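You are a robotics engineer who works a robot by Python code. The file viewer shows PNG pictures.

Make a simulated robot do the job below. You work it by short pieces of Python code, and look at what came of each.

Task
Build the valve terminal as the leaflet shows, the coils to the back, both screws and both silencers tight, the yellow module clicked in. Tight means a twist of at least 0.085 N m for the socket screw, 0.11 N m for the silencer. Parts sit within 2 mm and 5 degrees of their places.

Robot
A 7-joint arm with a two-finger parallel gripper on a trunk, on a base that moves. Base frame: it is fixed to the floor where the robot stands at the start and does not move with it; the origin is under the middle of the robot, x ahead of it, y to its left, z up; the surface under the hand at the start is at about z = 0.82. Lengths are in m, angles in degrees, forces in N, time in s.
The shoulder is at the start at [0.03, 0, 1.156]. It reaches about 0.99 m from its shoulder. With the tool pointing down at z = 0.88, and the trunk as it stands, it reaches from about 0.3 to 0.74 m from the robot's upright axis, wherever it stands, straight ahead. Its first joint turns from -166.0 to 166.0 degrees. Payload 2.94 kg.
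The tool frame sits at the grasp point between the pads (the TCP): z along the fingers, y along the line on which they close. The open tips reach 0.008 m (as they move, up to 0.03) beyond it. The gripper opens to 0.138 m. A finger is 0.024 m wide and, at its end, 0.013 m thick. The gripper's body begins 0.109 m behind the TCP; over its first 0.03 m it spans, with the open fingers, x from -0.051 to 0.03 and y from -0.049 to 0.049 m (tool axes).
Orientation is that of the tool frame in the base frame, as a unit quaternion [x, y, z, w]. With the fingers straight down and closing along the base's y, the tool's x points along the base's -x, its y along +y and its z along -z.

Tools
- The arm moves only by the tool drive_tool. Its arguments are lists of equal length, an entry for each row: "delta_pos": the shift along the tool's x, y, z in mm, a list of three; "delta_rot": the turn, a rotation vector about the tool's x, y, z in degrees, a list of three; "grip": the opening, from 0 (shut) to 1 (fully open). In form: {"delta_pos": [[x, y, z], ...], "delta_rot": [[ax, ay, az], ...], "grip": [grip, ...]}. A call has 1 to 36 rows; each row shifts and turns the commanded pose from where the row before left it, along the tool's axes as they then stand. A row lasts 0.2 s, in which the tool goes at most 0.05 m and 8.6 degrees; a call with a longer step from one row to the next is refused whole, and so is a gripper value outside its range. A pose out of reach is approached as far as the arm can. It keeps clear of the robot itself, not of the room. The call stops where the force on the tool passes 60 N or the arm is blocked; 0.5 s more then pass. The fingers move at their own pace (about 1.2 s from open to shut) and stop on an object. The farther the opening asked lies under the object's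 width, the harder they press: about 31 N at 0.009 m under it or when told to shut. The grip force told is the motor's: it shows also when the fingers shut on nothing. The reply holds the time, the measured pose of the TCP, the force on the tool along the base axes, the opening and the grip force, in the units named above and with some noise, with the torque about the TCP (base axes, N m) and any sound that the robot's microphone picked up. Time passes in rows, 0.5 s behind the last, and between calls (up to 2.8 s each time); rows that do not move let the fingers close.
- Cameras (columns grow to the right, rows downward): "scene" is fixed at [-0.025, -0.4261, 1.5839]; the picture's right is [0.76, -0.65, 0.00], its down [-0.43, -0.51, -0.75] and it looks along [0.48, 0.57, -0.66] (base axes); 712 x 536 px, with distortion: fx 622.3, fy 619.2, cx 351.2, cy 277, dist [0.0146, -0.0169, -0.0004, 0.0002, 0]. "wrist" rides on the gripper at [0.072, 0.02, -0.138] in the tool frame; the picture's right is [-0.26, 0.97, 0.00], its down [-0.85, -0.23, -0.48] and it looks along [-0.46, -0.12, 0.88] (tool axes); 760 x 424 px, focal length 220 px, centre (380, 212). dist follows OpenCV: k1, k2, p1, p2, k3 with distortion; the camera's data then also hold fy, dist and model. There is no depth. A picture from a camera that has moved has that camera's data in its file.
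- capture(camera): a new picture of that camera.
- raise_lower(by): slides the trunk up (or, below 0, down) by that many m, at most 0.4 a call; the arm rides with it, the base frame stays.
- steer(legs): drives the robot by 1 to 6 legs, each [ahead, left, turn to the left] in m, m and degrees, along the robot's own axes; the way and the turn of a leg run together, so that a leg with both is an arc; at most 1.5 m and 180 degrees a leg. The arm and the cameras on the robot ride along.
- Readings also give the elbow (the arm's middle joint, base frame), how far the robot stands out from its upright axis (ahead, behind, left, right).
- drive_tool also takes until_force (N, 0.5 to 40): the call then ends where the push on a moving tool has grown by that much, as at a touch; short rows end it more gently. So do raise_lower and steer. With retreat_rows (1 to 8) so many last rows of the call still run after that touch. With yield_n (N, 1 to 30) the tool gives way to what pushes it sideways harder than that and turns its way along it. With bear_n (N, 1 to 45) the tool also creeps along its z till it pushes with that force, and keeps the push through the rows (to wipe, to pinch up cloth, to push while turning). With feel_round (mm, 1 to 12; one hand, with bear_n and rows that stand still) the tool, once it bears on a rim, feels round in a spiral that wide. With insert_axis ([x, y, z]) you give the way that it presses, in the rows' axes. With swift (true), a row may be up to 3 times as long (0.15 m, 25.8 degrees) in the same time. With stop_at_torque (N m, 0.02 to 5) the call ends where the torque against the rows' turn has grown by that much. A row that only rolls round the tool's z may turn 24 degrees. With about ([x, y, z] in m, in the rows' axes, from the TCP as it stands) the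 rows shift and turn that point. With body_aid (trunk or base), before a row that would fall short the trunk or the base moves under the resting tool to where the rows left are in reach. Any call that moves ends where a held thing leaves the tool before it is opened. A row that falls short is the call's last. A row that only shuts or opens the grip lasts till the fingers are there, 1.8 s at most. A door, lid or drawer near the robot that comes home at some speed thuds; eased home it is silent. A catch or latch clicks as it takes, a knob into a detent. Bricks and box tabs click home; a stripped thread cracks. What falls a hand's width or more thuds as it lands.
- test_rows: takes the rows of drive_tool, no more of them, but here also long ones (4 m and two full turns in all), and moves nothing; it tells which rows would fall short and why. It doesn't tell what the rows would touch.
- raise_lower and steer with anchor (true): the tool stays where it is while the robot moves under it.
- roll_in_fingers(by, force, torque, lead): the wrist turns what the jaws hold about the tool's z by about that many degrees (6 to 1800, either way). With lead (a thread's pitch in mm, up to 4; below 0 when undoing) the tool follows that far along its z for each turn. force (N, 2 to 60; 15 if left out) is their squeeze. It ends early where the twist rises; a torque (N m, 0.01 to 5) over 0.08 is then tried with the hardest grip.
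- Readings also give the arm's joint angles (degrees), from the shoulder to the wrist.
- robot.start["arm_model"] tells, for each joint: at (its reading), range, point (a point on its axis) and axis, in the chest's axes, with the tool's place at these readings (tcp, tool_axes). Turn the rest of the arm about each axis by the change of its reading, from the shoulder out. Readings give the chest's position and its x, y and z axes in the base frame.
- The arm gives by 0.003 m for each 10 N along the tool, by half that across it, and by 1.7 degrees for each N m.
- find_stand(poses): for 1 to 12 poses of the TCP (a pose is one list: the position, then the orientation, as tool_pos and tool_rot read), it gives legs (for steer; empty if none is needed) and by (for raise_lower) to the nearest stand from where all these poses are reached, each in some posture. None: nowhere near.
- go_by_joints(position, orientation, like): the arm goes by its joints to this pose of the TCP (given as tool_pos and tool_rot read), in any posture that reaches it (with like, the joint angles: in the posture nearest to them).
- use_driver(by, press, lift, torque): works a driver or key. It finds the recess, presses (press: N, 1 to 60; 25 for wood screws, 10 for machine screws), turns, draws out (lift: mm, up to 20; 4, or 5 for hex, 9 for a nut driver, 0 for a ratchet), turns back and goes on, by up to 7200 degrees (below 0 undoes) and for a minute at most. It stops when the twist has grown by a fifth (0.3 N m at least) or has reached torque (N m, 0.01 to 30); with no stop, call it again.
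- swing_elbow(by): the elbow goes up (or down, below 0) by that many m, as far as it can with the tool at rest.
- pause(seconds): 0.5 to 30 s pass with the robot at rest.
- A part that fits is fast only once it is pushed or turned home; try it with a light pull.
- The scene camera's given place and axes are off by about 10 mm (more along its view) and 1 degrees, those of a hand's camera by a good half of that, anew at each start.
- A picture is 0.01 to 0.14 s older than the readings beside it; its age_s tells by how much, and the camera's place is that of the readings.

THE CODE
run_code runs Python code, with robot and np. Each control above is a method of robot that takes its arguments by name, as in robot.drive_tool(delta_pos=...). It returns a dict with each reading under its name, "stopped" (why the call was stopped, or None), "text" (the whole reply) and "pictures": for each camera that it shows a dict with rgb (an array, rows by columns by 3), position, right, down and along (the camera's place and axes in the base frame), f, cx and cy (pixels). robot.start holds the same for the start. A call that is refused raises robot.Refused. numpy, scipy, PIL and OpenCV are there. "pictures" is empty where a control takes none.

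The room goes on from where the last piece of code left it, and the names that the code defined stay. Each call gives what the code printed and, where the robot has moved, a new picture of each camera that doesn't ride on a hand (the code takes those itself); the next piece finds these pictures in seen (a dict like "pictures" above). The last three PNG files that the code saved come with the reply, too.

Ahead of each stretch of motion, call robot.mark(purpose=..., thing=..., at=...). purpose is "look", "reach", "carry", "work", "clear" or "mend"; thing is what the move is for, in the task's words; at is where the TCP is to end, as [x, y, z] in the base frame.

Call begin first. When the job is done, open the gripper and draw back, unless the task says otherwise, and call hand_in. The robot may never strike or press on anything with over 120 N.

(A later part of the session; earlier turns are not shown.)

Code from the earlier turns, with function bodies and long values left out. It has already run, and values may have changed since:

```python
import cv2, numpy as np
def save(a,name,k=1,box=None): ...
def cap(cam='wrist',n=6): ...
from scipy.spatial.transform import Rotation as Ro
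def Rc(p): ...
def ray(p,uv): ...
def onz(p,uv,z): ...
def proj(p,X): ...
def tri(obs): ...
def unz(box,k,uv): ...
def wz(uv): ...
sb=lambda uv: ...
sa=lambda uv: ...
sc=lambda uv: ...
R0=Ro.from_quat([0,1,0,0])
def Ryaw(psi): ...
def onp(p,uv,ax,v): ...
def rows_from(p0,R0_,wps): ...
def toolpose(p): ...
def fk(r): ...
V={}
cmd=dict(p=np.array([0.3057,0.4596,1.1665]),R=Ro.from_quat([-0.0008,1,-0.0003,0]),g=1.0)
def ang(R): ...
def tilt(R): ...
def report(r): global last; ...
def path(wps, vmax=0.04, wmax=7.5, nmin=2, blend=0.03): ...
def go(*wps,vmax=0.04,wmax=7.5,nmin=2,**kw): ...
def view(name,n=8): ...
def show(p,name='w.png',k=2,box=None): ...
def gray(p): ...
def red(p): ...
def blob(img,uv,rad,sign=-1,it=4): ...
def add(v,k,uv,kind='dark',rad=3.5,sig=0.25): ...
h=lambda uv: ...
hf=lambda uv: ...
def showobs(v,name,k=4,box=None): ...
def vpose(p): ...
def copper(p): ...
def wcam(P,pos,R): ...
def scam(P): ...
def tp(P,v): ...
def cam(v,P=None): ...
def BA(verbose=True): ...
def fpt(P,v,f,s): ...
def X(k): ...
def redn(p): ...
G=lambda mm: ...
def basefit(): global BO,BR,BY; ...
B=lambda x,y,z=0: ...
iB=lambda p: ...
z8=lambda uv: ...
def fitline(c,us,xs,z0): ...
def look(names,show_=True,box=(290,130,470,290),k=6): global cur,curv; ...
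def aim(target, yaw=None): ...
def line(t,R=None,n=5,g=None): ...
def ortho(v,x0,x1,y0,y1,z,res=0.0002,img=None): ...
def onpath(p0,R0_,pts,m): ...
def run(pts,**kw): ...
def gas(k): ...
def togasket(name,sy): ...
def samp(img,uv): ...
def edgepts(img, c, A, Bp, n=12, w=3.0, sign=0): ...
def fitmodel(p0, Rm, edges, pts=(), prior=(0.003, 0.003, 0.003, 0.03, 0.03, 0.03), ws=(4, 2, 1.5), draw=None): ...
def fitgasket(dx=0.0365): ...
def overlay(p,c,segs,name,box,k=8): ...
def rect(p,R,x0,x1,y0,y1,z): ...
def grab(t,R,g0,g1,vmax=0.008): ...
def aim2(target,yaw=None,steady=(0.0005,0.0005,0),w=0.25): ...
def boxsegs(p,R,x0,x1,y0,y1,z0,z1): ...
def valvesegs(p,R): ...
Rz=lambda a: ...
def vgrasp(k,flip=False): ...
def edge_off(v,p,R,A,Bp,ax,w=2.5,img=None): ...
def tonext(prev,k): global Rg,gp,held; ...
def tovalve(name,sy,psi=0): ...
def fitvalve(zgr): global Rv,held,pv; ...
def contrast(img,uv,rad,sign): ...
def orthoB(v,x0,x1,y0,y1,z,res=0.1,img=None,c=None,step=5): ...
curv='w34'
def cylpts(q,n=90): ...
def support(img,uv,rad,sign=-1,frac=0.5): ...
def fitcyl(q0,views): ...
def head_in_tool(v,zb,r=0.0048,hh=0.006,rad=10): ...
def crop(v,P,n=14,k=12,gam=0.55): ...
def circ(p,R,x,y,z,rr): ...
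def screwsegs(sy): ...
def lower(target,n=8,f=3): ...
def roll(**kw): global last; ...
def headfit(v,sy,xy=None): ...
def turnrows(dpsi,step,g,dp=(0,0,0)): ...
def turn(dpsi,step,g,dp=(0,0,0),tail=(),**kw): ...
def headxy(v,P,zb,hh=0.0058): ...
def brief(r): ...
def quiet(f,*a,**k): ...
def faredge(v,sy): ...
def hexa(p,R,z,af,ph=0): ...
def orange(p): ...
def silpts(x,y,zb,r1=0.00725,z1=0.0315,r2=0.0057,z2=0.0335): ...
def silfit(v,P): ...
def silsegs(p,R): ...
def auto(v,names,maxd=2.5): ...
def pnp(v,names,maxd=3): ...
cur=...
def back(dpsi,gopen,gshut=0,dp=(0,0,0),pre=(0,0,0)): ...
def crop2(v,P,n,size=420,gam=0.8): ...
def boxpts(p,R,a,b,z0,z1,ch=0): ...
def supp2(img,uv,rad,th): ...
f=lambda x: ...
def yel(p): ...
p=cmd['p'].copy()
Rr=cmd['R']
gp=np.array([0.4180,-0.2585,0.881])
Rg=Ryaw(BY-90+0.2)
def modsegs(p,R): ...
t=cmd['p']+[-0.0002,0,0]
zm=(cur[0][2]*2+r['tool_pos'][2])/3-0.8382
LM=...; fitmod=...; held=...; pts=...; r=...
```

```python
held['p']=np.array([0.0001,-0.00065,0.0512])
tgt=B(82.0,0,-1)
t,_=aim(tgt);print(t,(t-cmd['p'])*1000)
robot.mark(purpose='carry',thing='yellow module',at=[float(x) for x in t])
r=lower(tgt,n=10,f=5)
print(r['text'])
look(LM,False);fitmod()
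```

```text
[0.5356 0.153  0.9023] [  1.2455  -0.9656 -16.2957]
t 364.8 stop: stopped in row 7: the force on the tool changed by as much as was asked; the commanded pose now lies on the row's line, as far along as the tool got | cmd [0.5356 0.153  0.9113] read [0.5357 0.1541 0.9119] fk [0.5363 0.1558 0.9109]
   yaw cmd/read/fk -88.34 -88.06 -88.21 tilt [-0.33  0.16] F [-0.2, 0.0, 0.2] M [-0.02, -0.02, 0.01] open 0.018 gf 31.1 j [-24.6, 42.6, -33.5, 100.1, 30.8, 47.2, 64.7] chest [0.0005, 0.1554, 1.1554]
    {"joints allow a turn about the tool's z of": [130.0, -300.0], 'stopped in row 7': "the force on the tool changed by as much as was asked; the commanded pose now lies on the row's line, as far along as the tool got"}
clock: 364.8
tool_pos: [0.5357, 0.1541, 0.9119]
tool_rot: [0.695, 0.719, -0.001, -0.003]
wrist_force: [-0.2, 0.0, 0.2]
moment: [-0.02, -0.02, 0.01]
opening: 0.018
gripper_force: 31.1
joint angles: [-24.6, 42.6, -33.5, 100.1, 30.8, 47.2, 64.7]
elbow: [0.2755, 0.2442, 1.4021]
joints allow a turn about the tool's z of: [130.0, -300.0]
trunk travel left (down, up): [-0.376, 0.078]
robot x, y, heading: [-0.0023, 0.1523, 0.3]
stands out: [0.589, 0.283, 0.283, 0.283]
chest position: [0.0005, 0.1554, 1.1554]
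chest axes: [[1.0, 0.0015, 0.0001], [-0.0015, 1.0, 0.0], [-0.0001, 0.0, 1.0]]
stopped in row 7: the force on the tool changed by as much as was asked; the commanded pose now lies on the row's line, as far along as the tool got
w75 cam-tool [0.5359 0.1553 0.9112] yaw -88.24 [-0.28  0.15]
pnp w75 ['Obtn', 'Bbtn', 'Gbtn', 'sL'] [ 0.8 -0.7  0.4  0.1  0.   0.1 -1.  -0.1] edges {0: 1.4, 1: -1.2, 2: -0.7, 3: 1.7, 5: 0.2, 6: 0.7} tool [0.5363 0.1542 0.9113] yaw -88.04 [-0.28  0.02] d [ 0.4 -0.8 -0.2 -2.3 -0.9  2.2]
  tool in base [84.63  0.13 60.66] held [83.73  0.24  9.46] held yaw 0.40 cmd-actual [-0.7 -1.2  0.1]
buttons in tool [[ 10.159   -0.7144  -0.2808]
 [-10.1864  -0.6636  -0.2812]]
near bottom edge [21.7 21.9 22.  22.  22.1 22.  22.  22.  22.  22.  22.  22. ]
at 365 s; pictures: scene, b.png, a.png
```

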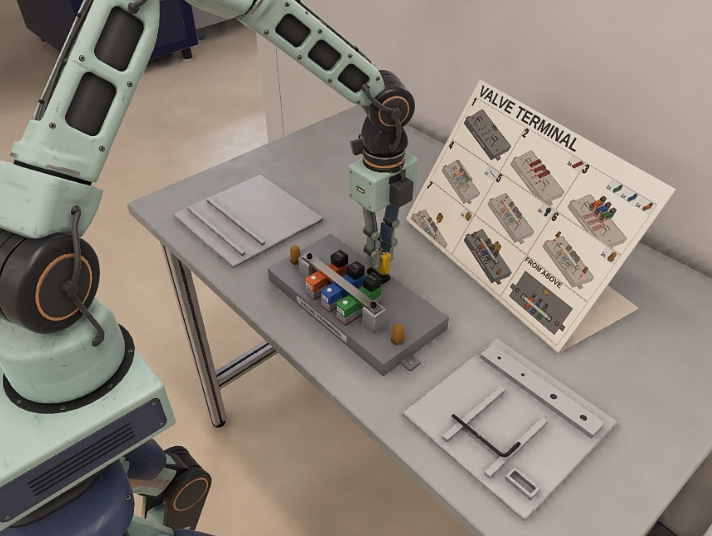

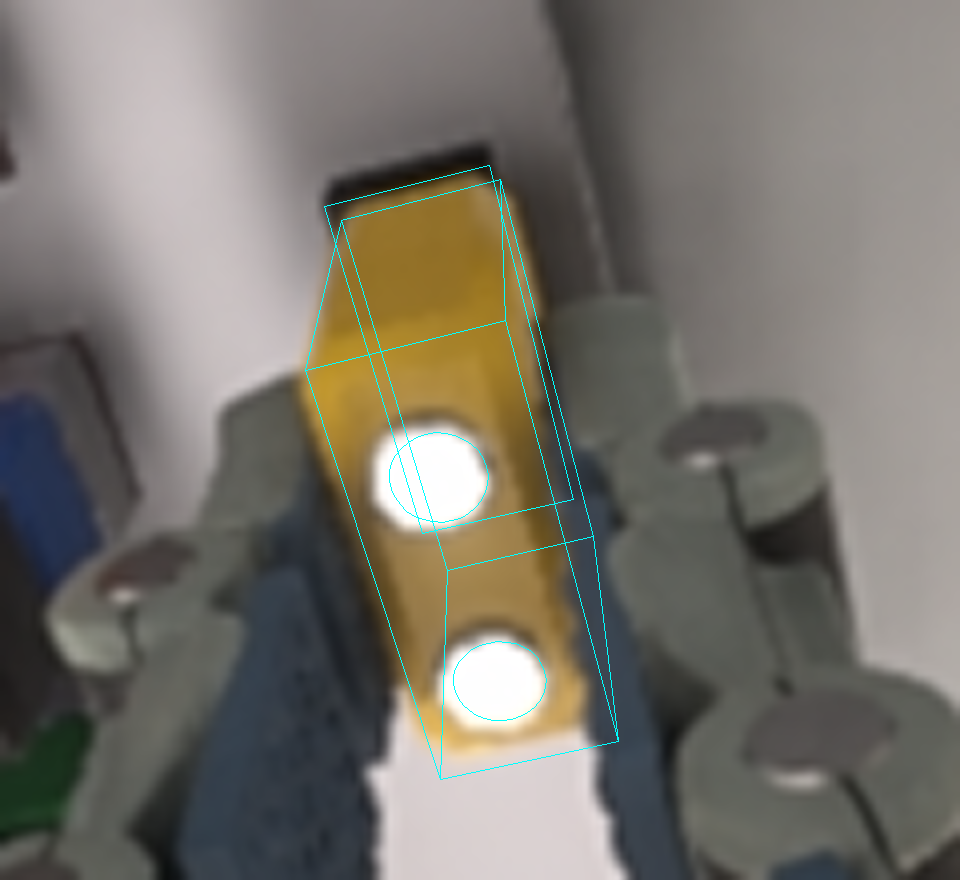

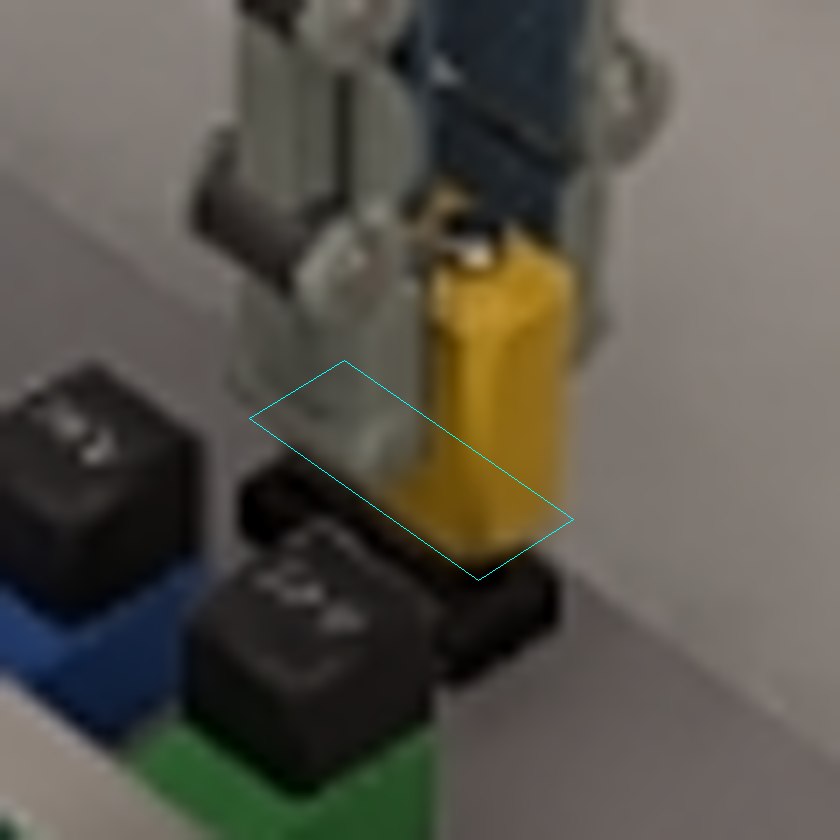

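```python
t=cmd['p']+np.array([-0.0014,-0.0001,0.0003])
r=run(line(t,None,2)+[(t,cmd['R'],0.0)])
look(LM,False);fitmod()
```

```text
t 365.5 stop: None | cmd [0.5342 0.1529 0.9116] read [0.5346 0.1542 0.9122] fk [0.5353 0.154  0.9118]
   yaw cmd/read/fk -88.34 -88.06 -88.26 tilt [-0.33  0.16] F [0.4, 0.4, -1.0] M [-0.03, -0.04, -0.02] open 0.018 gf 31.3 j [-24.6, 42.3, -33.6, 100.5, 30.7, 46.9, 64.6] chest [0.0005, 0.1555, 1.1554]
    {"joints allow a turn about the tool's z of": [130.0, -310.0]}
w76 cam-tool [0.5345 0.1543 0.912 ] yaw -88.23 [-0.29  0.09]
pnp w76 ['Obtn', 'Bbtn', 'Gbtn', 'sL'] [ 1.  -0.5  0.6  0.   0.7  0.  -0.9 -0.2] edges {0: -0.3, 1: -1.1, 2: -0.6, 3: -1.2, 5: 0.1, 6: 0.9} tool [0.5345 0.1536 0.911 ] yaw -88.10 [-0.25 -0.  ] d [-0.2 -0.5 -1.  -1.6 -0.4  1.4]
  tool in base [82.84 -0.35 60.41] held [81.96 -0.25  9.21] held yaw 0.34 cmd-actual [-0.3 -0.7  0.6]
buttons in tool [[ 10.1851  -0.3503  -0.2828]
 [-10.3894  -0.2633  -0.2832]]
near bottom edge [21.8 22.  22.  22.  22.1 22.  22.  22.  22.  22.1 22.1 22. ]
at 366 s; pictures: scene, b.png, a.png
```

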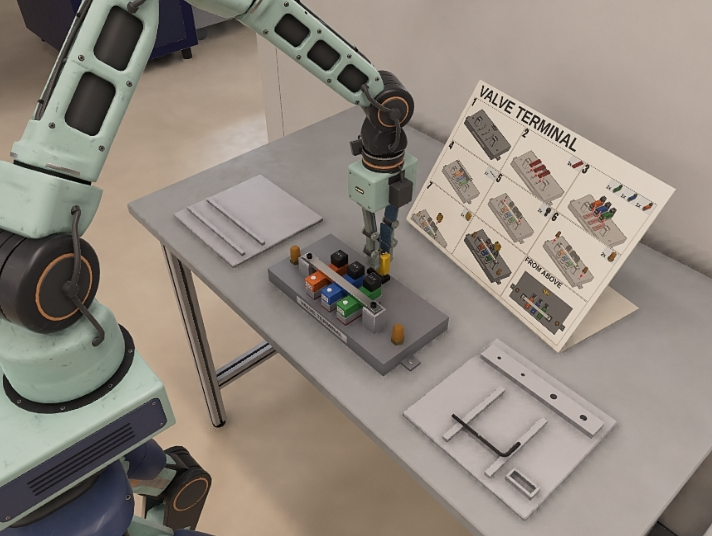

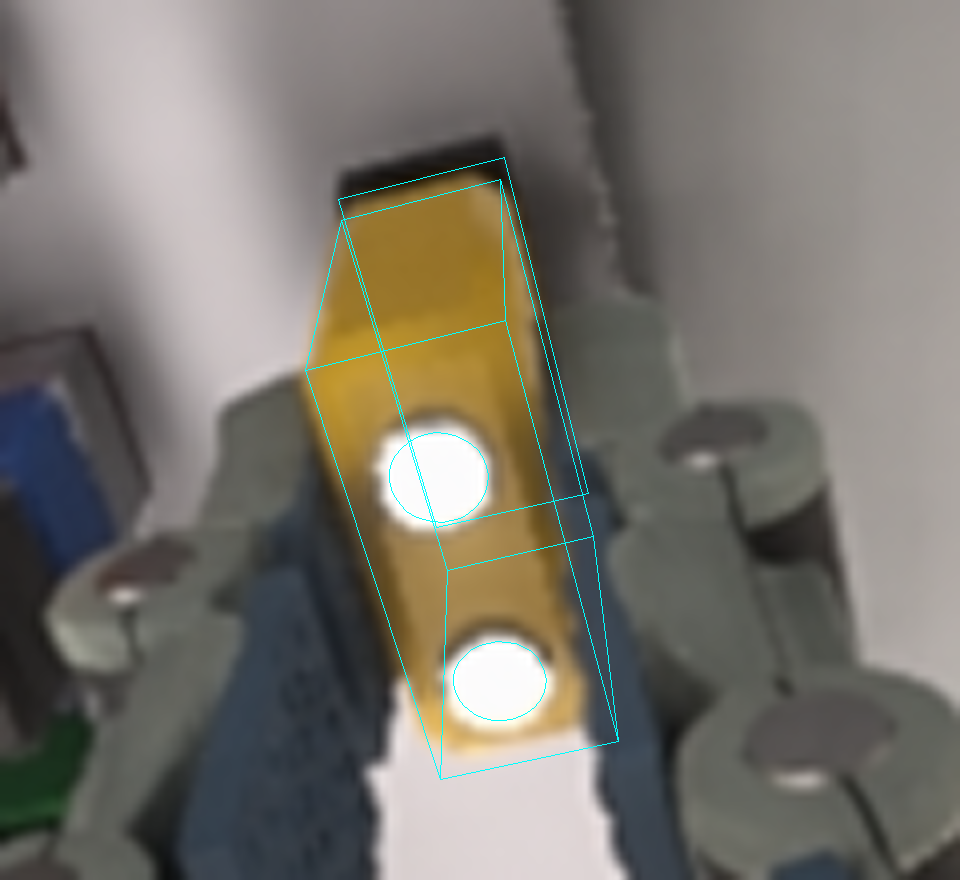

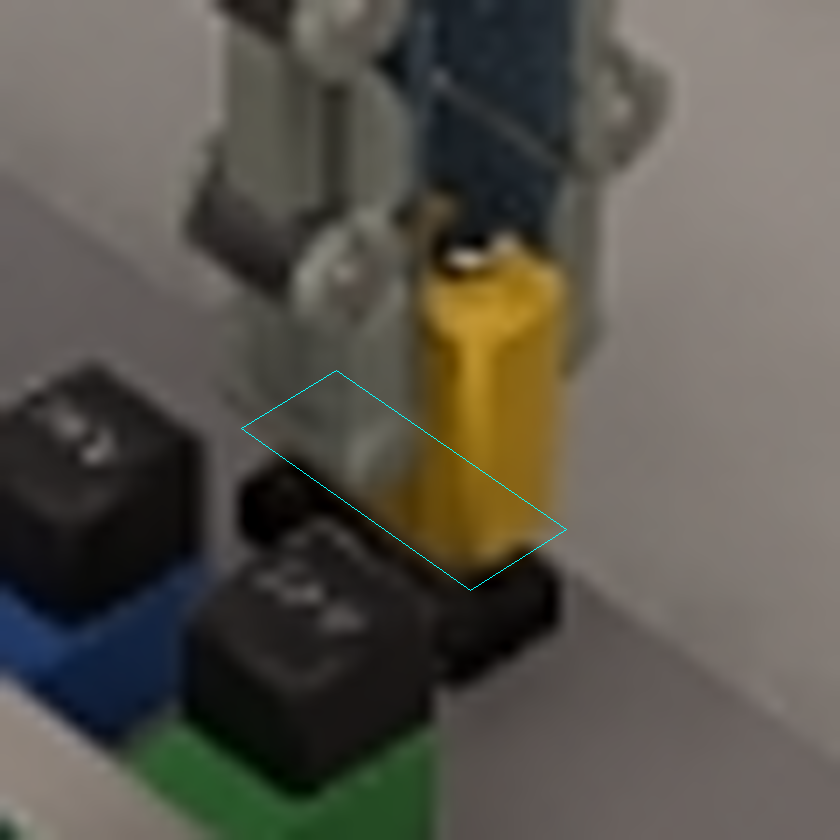

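```python
t=cmd['p']+np.array([-0.0001,0.0001,-0.013])
robot.mark(purpose='work',thing='yellow module',at=[float(t[0]),float(t[1]),float(t[2]+0.003)])
r=run(line(t,None,10),until_force=10)
print(r['text'].split('chest axes')[1])
look(LM,False);fitmod()
```

```text
t 367.5 stop: stopped in row 7: the force on the tool changed by as much as was asked; the commanded pose now lies on the row's line, as far along as the tool got | cmd [0.5342 0.1529 0.9079] read [0.5352 0.1528 0.9081] fk [0.535  0.1542 0.9079]
   yaw cmd/read/fk -88.34 -88.06 -88.28 tilt [-0.33  0.16] F [0.1, -0.2, 0.4] M [0.01, 0.01, 0.0] open 0.018 gf 31.2 j [-24.4, 42.7, -33.3, 100.5, 30.9, 46.6, 64.5] chest [0.0005, 0.1554, 1.1554]
    {"joints allow a turn about the tool's z of": [130.0, -310.0], 'stopped in row 7': "the force on the tool changed by as much as was asked; the commanded pose now lies on the row's line, as far along as the tool got"}
: [[1.0, 0.0015, 0.0], [-0.0015, 1.0, 0.0], [0.0, 0.0, 1.0]]
stopped in row 7: the force on the tool changed by as much as was asked; the commanded pose now lies on the row's line, as far along as the tool got
w77 cam-tool [0.5341 0.153  0.9093] yaw -88.25 [-0.33  0.12]
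pnp w77 ['Obtn', 'Bbtn', 'Gbtn', 'sL'] [ 0.9 -0.3  0.9 -0.1  0.2  0.1 -0.6 -0.1] edges {0: -0.2, 1: -0.1, 2: -0.6, 3: -1.4, 5: 0.1, 6: 0.8} tool [0.5345 0.1534 0.9075] yaw -88.14 [-0.28  0.  ] d [-0.2  0.2 -1.  -1.9 -0.7  0.9]
  tool in base [82.81 -0.61 56.92] held [81.91 -0.51  5.73] held yaw 0.30 cmd-actual [-0.3 -0.4  0.4]
buttons in tool [[ 10.1792  -0.3617  -0.2825]
 [-10.3262  -0.2877  -0.283 ]]
near bottom edge [21.8 21.9 21.9 21.9 21.9 22.  22.  22.  21.9 22.  22.  22. ]
at 367 s; pictures: scene, b.png, a.png
```

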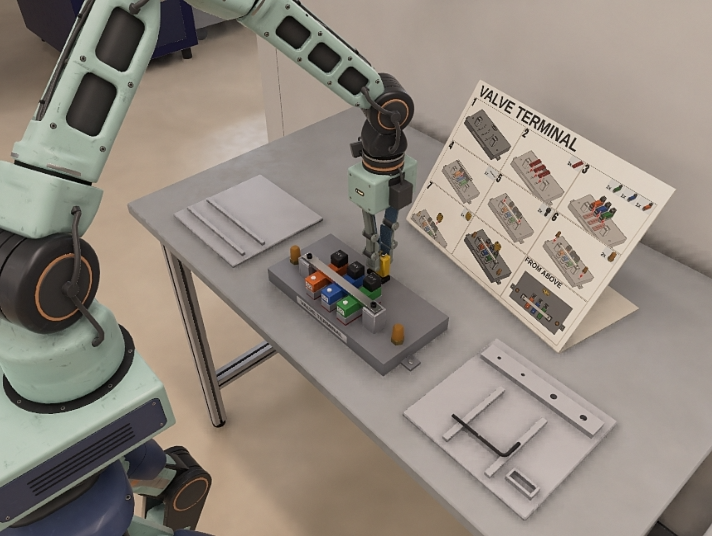

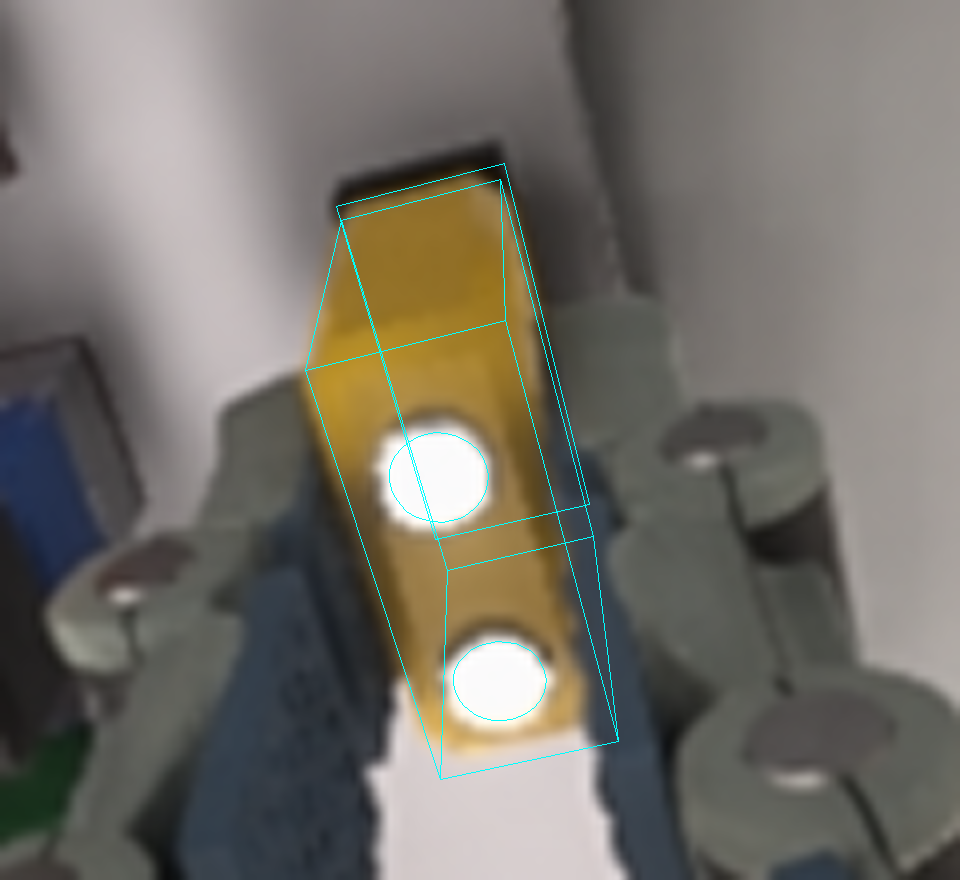

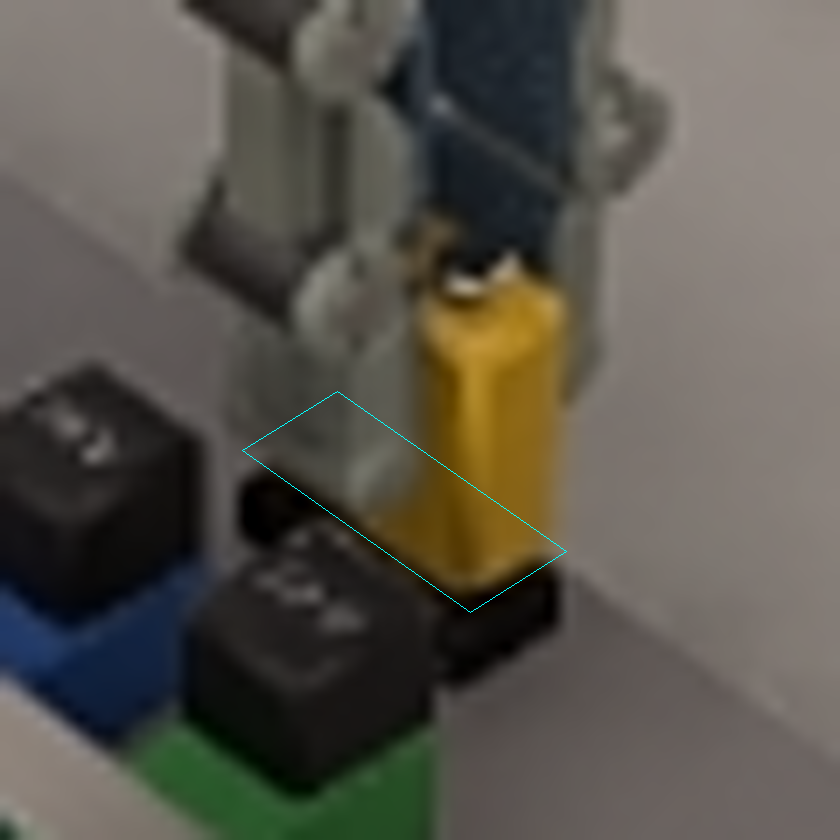

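```python
t=cmd['p']+np.array([0,0.0001,-0.015])
robot.mark(purpose='work',thing='yellow module',at=[float(t[0]),float(t[1]),0.903])
r=run(line(t,None,13),until_force=28)
print(r['text'].split('chest axes')[1])
look(LM,False);fitmod()
```

```text
t 370.3 stop: None | cmd [0.5342 0.153  0.8929] read [0.5345 0.1533 0.9035] fk [0.5344 0.1533 0.9047]
   yaw cmd/read/fk -88.34 -88.22 -88.26 tilt [-0.08 -0.08] F [-3.0, 0.9, 25.7] M [-0.16, 0.11, 0.0] open 0.018 gf 30.5 j [-24.2, 43.4, -32.9, 100.5, 31.3, 45.7, 64.3] chest [-0.002, 0.1544, 1.1573]
    {"joints allow a turn about the tool's z of": [130.0, -310.0], 'heard': 'snap'}
: [[1.0, 0.0015, 0.0028], [-0.0015, 1.0, -0.0001], [-0.0028, 0.0001, 1.0]]
heard: snap
w78 cam-tool [0.5352 0.154  0.9037] yaw -88.26 [0.12 0.05]
pnp w78 ['Obtn', 'Bbtn', 'Gbtn', 'sL'] [ 0.8 -0.3  0.7  0.   0.4  0.2 -1.5 -0.1] edges {0: 0.6, 2: -0.7, 3: -1.1, 5: -0.2, 6: 1.1, 7: -1.2} tool [0.5344 0.1534 0.9028] yaw -88.18 [ 0.05 -0.08] d [-0.4 -0.2 -1.  -0.7 -0.6  1.2]
  tool in base [82.66 -0.59 52.19] held [82.06 -0.56  0.99] held yaw 0.26 cmd-actual [-0.2 -0.4 -9.9]
buttons in tool [[ 10.1792  -0.4671  -0.285 ]
 [-10.3241  -0.3335  -0.2841]]
near bottom edge [21.8 21.9 21.9 21.9 21.8 21.9 21.9 21.8 21.8 21.8 21.9 21.9]
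at 370 s; pictures: scene, b.png, a.png
```

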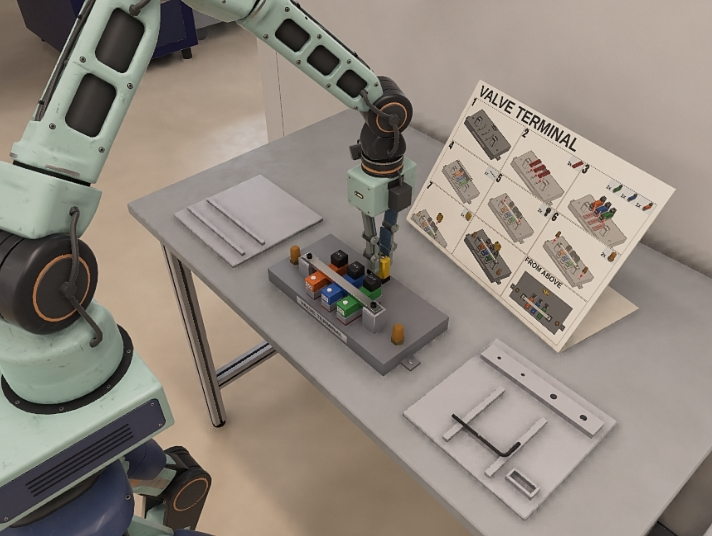

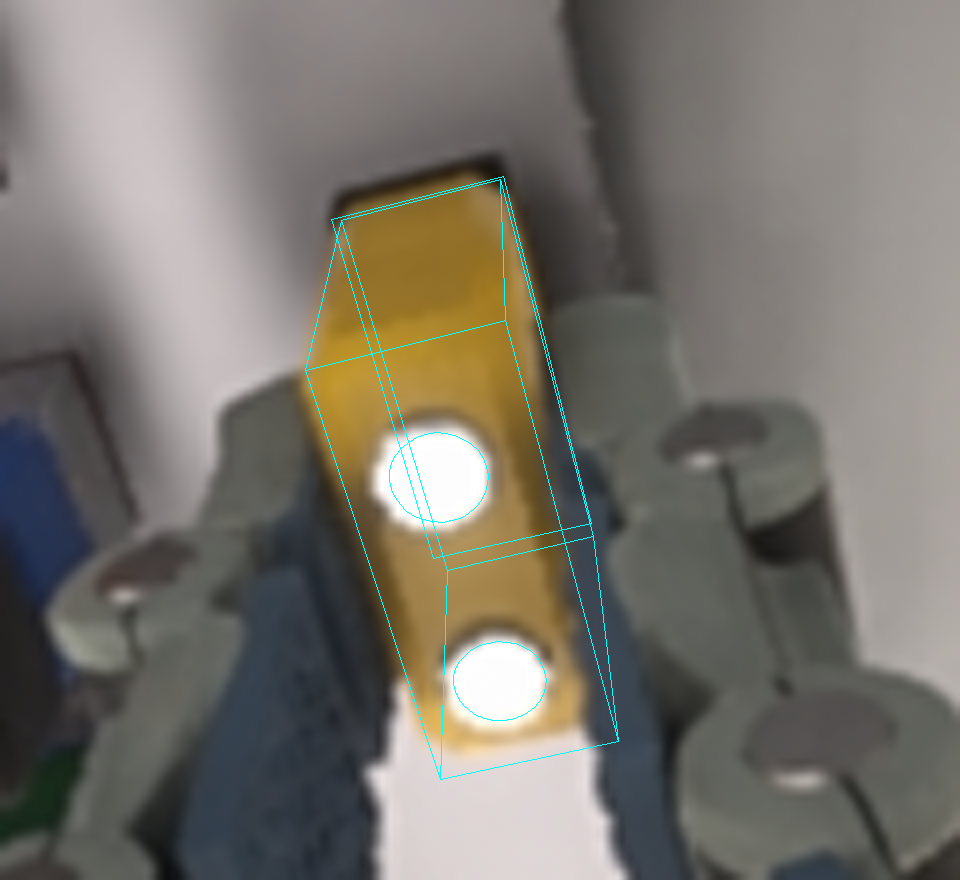

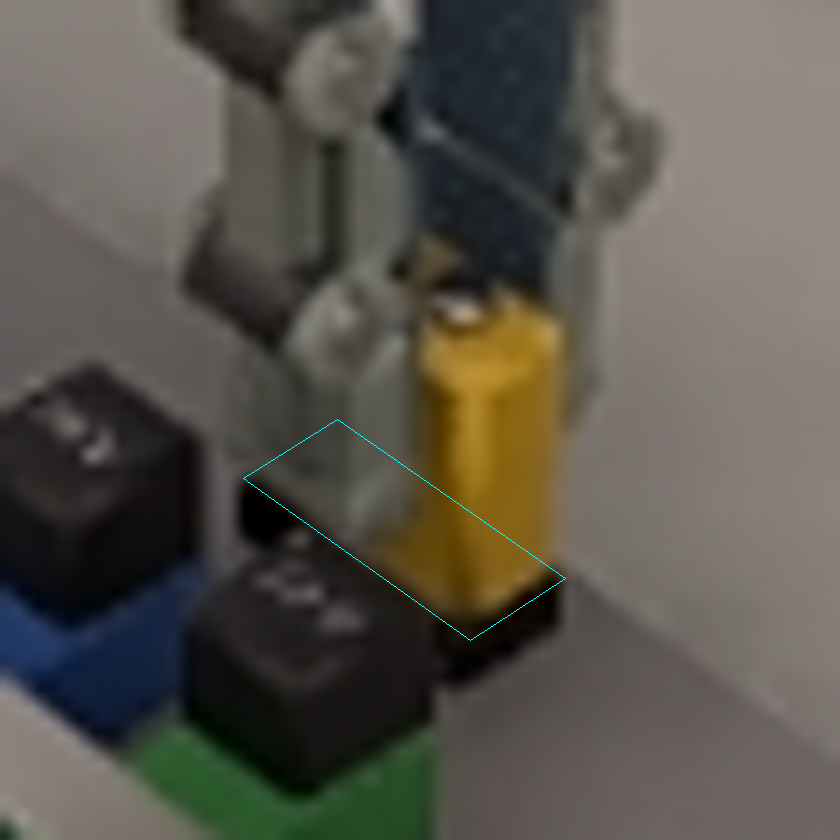

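```python
t=np.array([0.5344,0.1532,0.9058])
robot.mark(purpose='work',thing='yellow module',at=[0.5344,0.1532,0.9035])
r=run(line(t,None,4)+[(t,cmd['R'],0.0)]*3)
print(r['text'].split('chest axes')[1])
look(LM,False);fitmod()
```

```text
t 371.8 stop: None | cmd [0.5344 0.1532 0.9058] read [0.5347 0.1534 0.9036] fk [0.5346 0.1539 0.9031]
   yaw cmd/read/fk -88.34 -88.22 -88.30 tilt [-0.32 -0.17] F [0.3, -0.9, -3.5] M [-0.1, -0.08, 0.0] open 0.018 gf 31.1 j [-24.3, 43.0, -33.0, 100.7, 31.0, 45.9, 64.5] chest [0.0003, 0.1551, 1.1548]
    {'mean force': [0.31, -0.46, -2.58], "joints allow a turn about the tool's z of": [130.0, -310.0]}
: [[1.0, 0.0015, -0.0003], [-0.0015, 1.0, 0.0], [0.0003, 0.0, 1.0]]
w79 cam-tool [0.5347 0.1531 0.9034] yaw -88.24 [-0.22 -0.14]
pnp w79 ['Obtn', 'Bbtn', 'Gbtn'] [ 0.5 -0.4  0.5 -0.2  0.2  0.4] edges {0: -0.3, 2: -1.2, 3: -1.1, 5: -0.7, 6: 1.3} tool [0.5347 0.1533 0.9026] yaw -88.23 [-0.26 -0.17] d [ 0.1 -0.1 -0.9 -0.7  0.2  0.3]
  tool in base [83.03 -0.71 51.95] held [82.14 -0.77  0.75] held yaw 0.21 cmd-actual [-0.3 -0.1  3.2]
buttons in tool [[ 10.1841  -0.4757  -0.2826]
 [-10.3742  -0.3445  -0.2816]]
near bottom edge [21.8 21.9 21.9 21.9 21.9 21.9 21.9 21.8 21.8 21.9 21.9 21.9]
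at 372 s; pictures: scene, b.png, a.png
```

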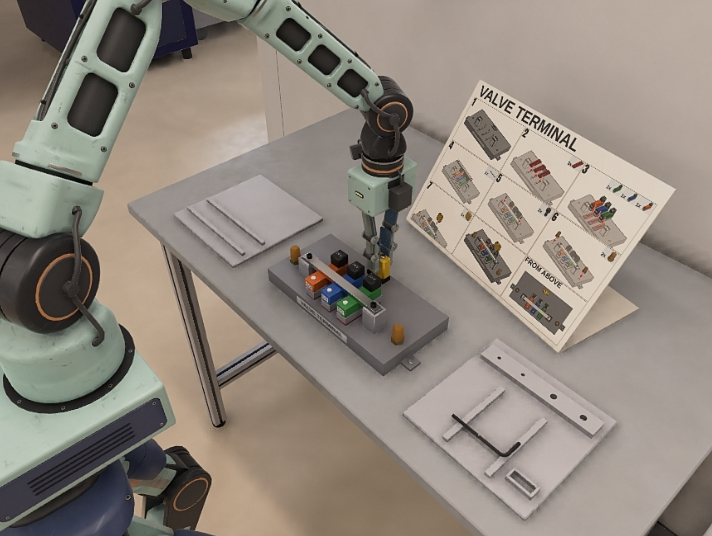

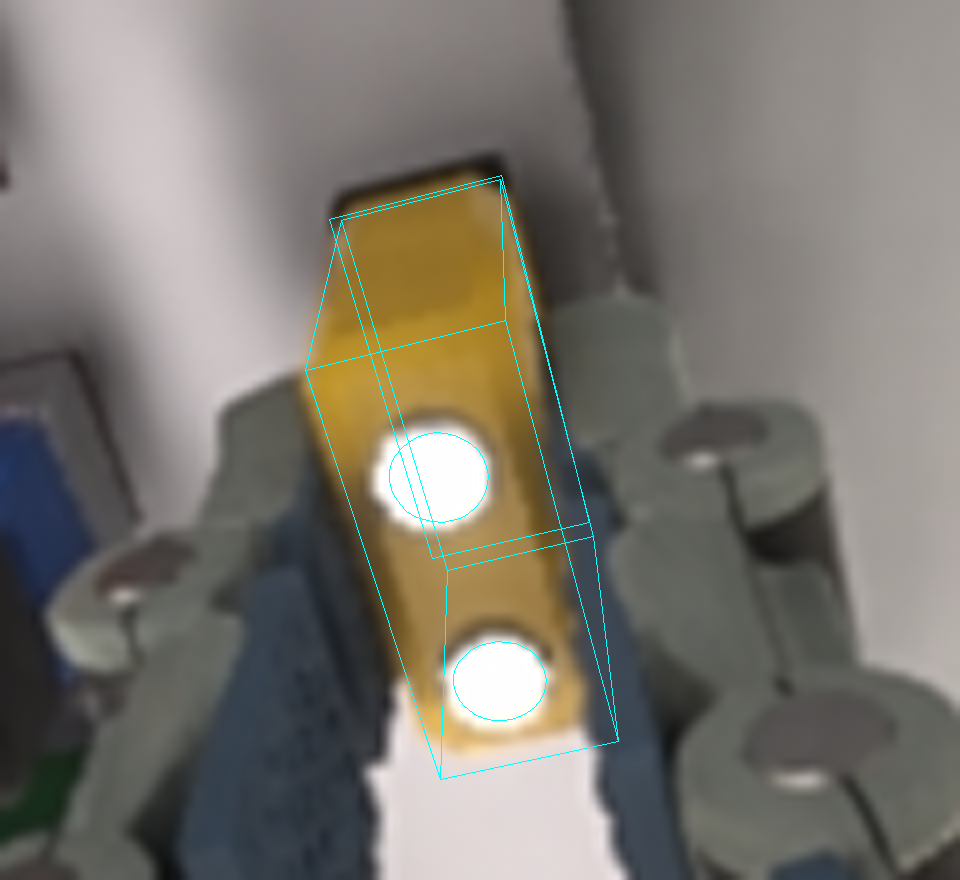

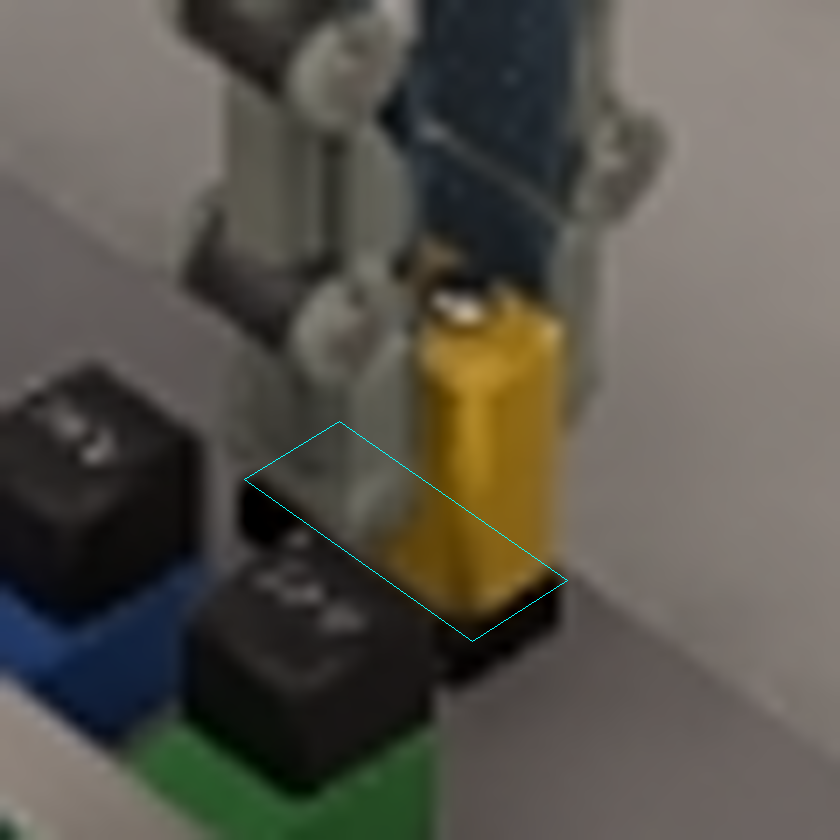

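```python
end=np.array([0.5344,0.1532,1.03])
robot.mark(purpose='clear',thing='yellow module',at=[float(x) for x in end])
p0=np.array([0.5344,0.1532,0.9058])
r=run([(p0,cmd['R'],G(28))])
r=go((end,cmd['R'],G(28)),vmax=0.03)
S=cap('scene',10);save(S['rgb'],'a.png',5,(255,215,465,385))
W=cap('wrist',8);save(W['rgb'],'b.png',2)
save(S['rgb'],'c.png',4,(400,70,690,360))
```

```text
t 372.4 stop: None | cmd [0.5344 0.1532 0.9058] read [0.5345 0.1536 0.905 ] fk [0.5344 0.1539 0.9044]
   yaw cmd/read/fk -88.34 -88.22 -88.30 tilt [-0.24 -0.08] F [-0.2, -0.4, 0.3] M [-0.02, -0.03, 0.01] open 0.0281 gf 0.1 j [-24.4, 42.9, -33.1, 100.7, 30.9, 46.0, 64.6] chest [0.0001, 0.1551, 1.1549]
    {'mean force': [0.07, 0.19, -1.0], "joints allow a turn about the tool's z of": [130.0, -310.0]}
t 374.0 stop: None | cmd [0.5344 0.1532 1.03  ] read [0.5351 0.1545 1.0299] fk [0.5344 0.1549 1.0281]
   yaw cmd/read/fk -88.34 -88.22 -88.20 tilt [-0.24 -0.08] F [0.2, -0.5, 0.4] M [-0.01, 0.0, 0.0] open 0.0281 gf 0.1 j [-28.7, 31.9, -39.1, 96.0, 22.4, 60.4, 70.8] chest [-0.0001, 0.1552, 1.1548]
    {"joints allow a turn about the tool's z of": [130.0, -300.0]}
at 374 s; pictures: scene, a.png, b.png, c.png
```

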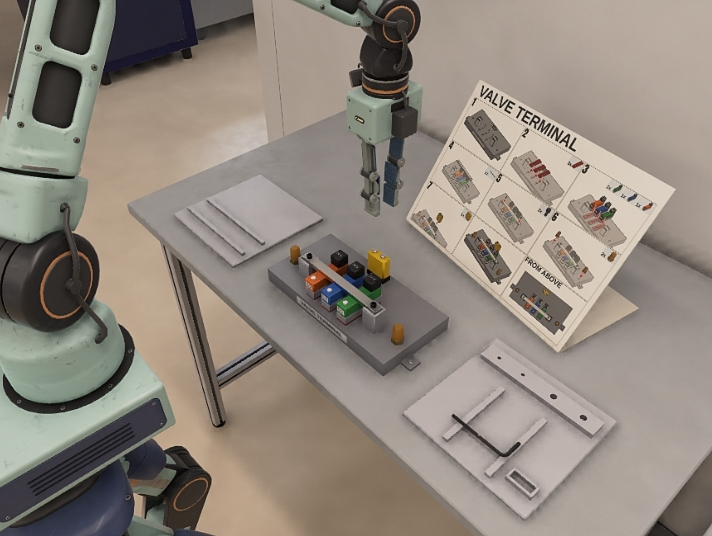

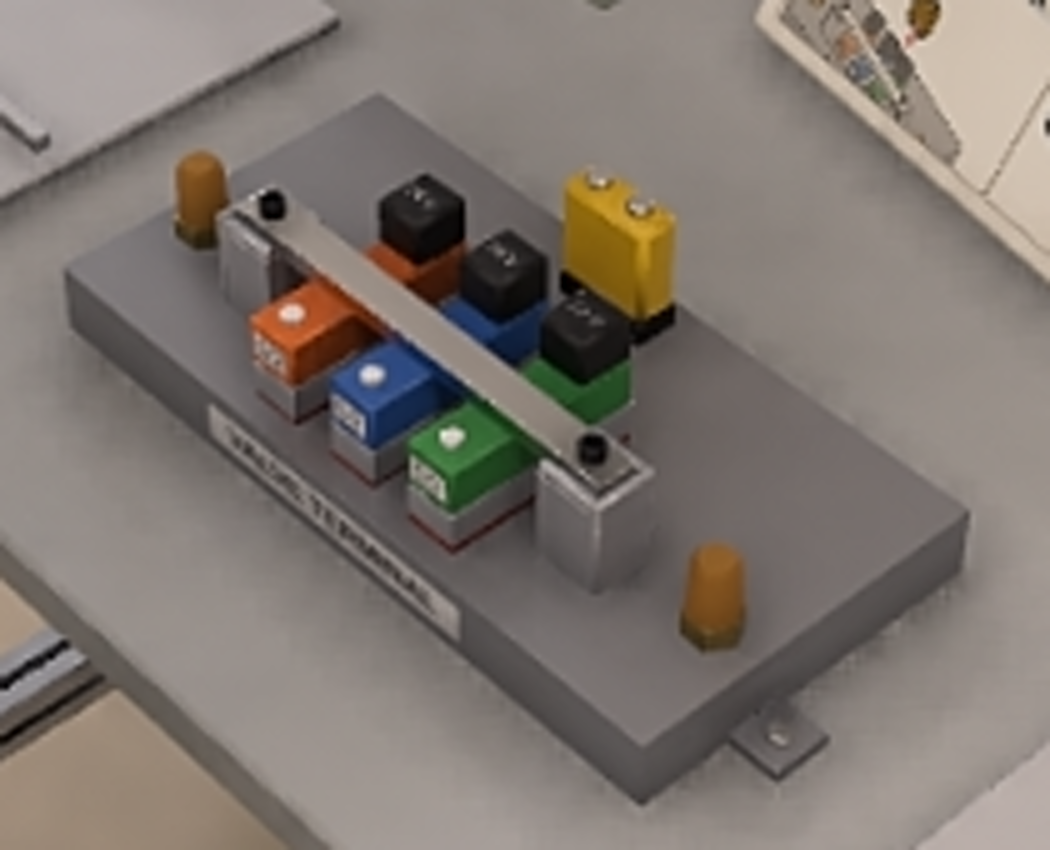

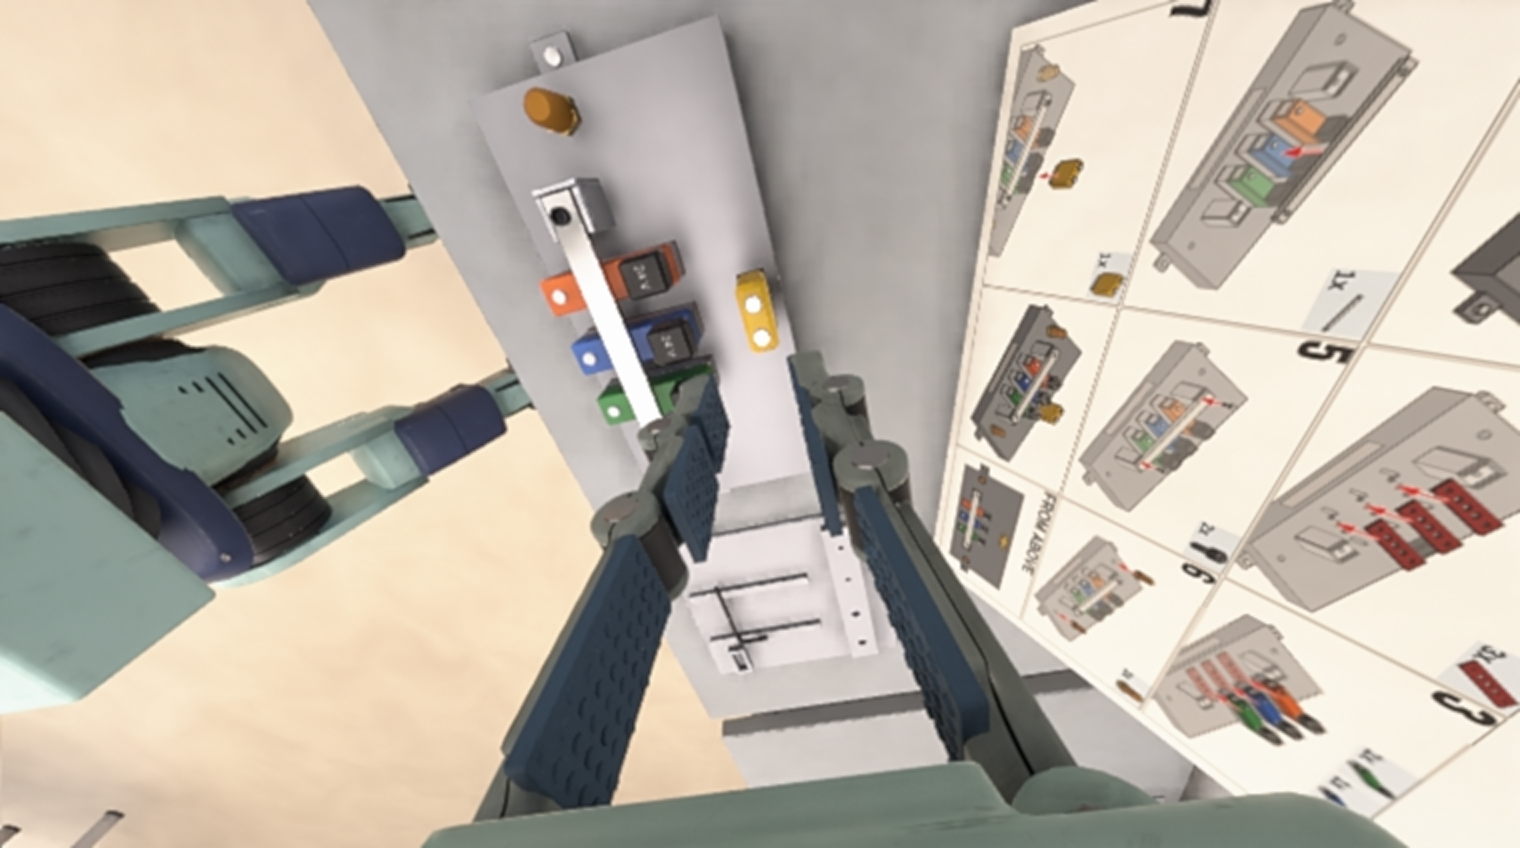

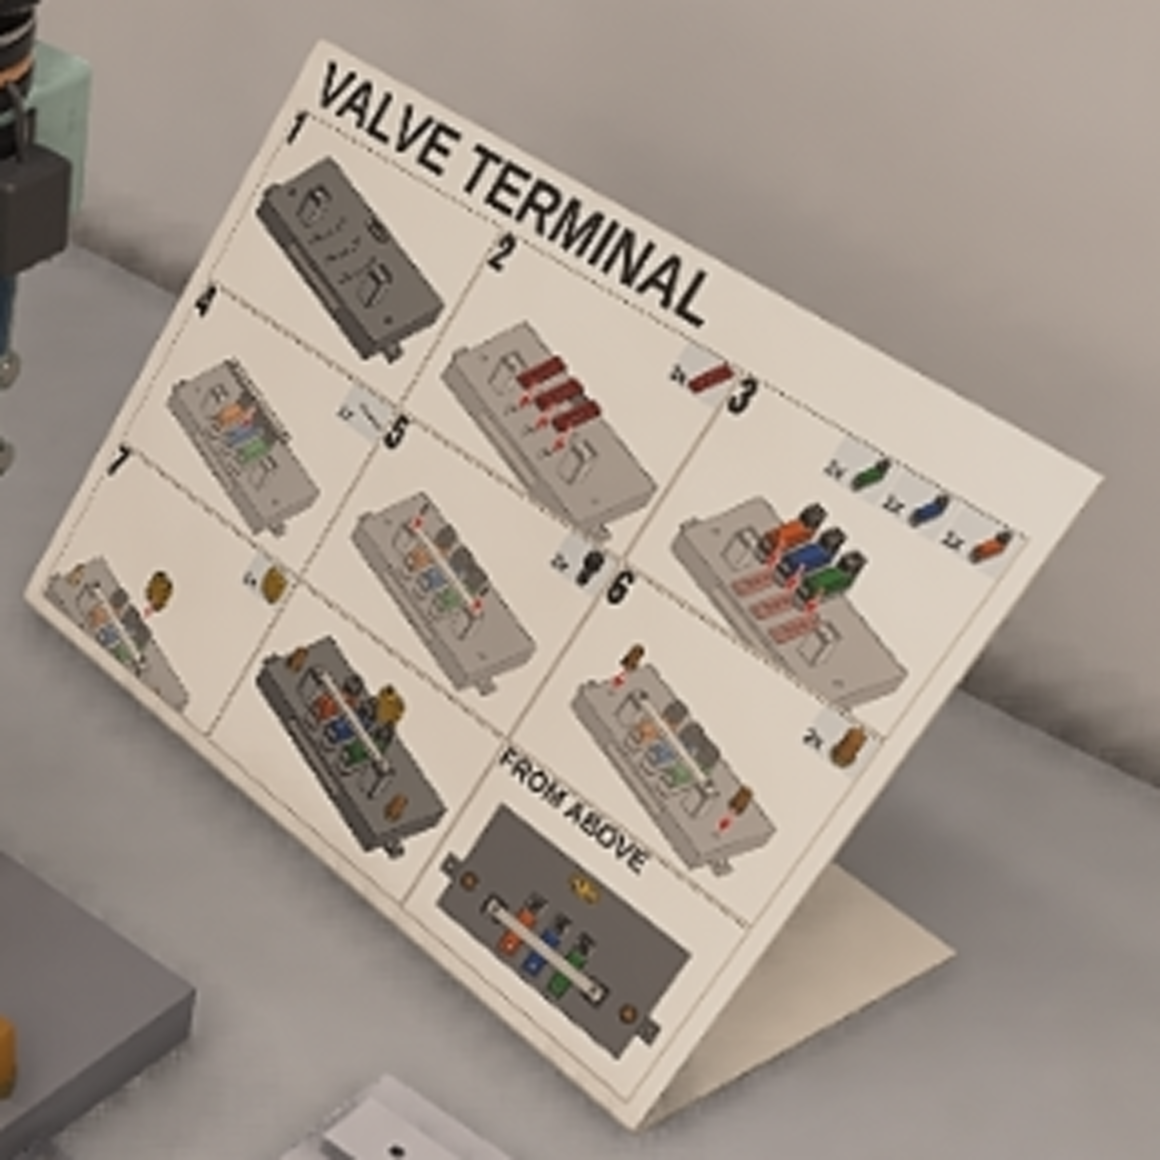

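```python
S0=robot.start['pictures']['scene']['rgb'].astype(float)
save(np.concatenate([S0[60:,120:],S['rgb'][60:,120:]],1),'a.png',1.5)
save(S['rgb'],'b.png',12,(355,295,415,352))
save(S['rgb'],'c.png',12,(280,235,340,292))
```

```text
at 374 s; pictures: a.png, b.png, c.png
```

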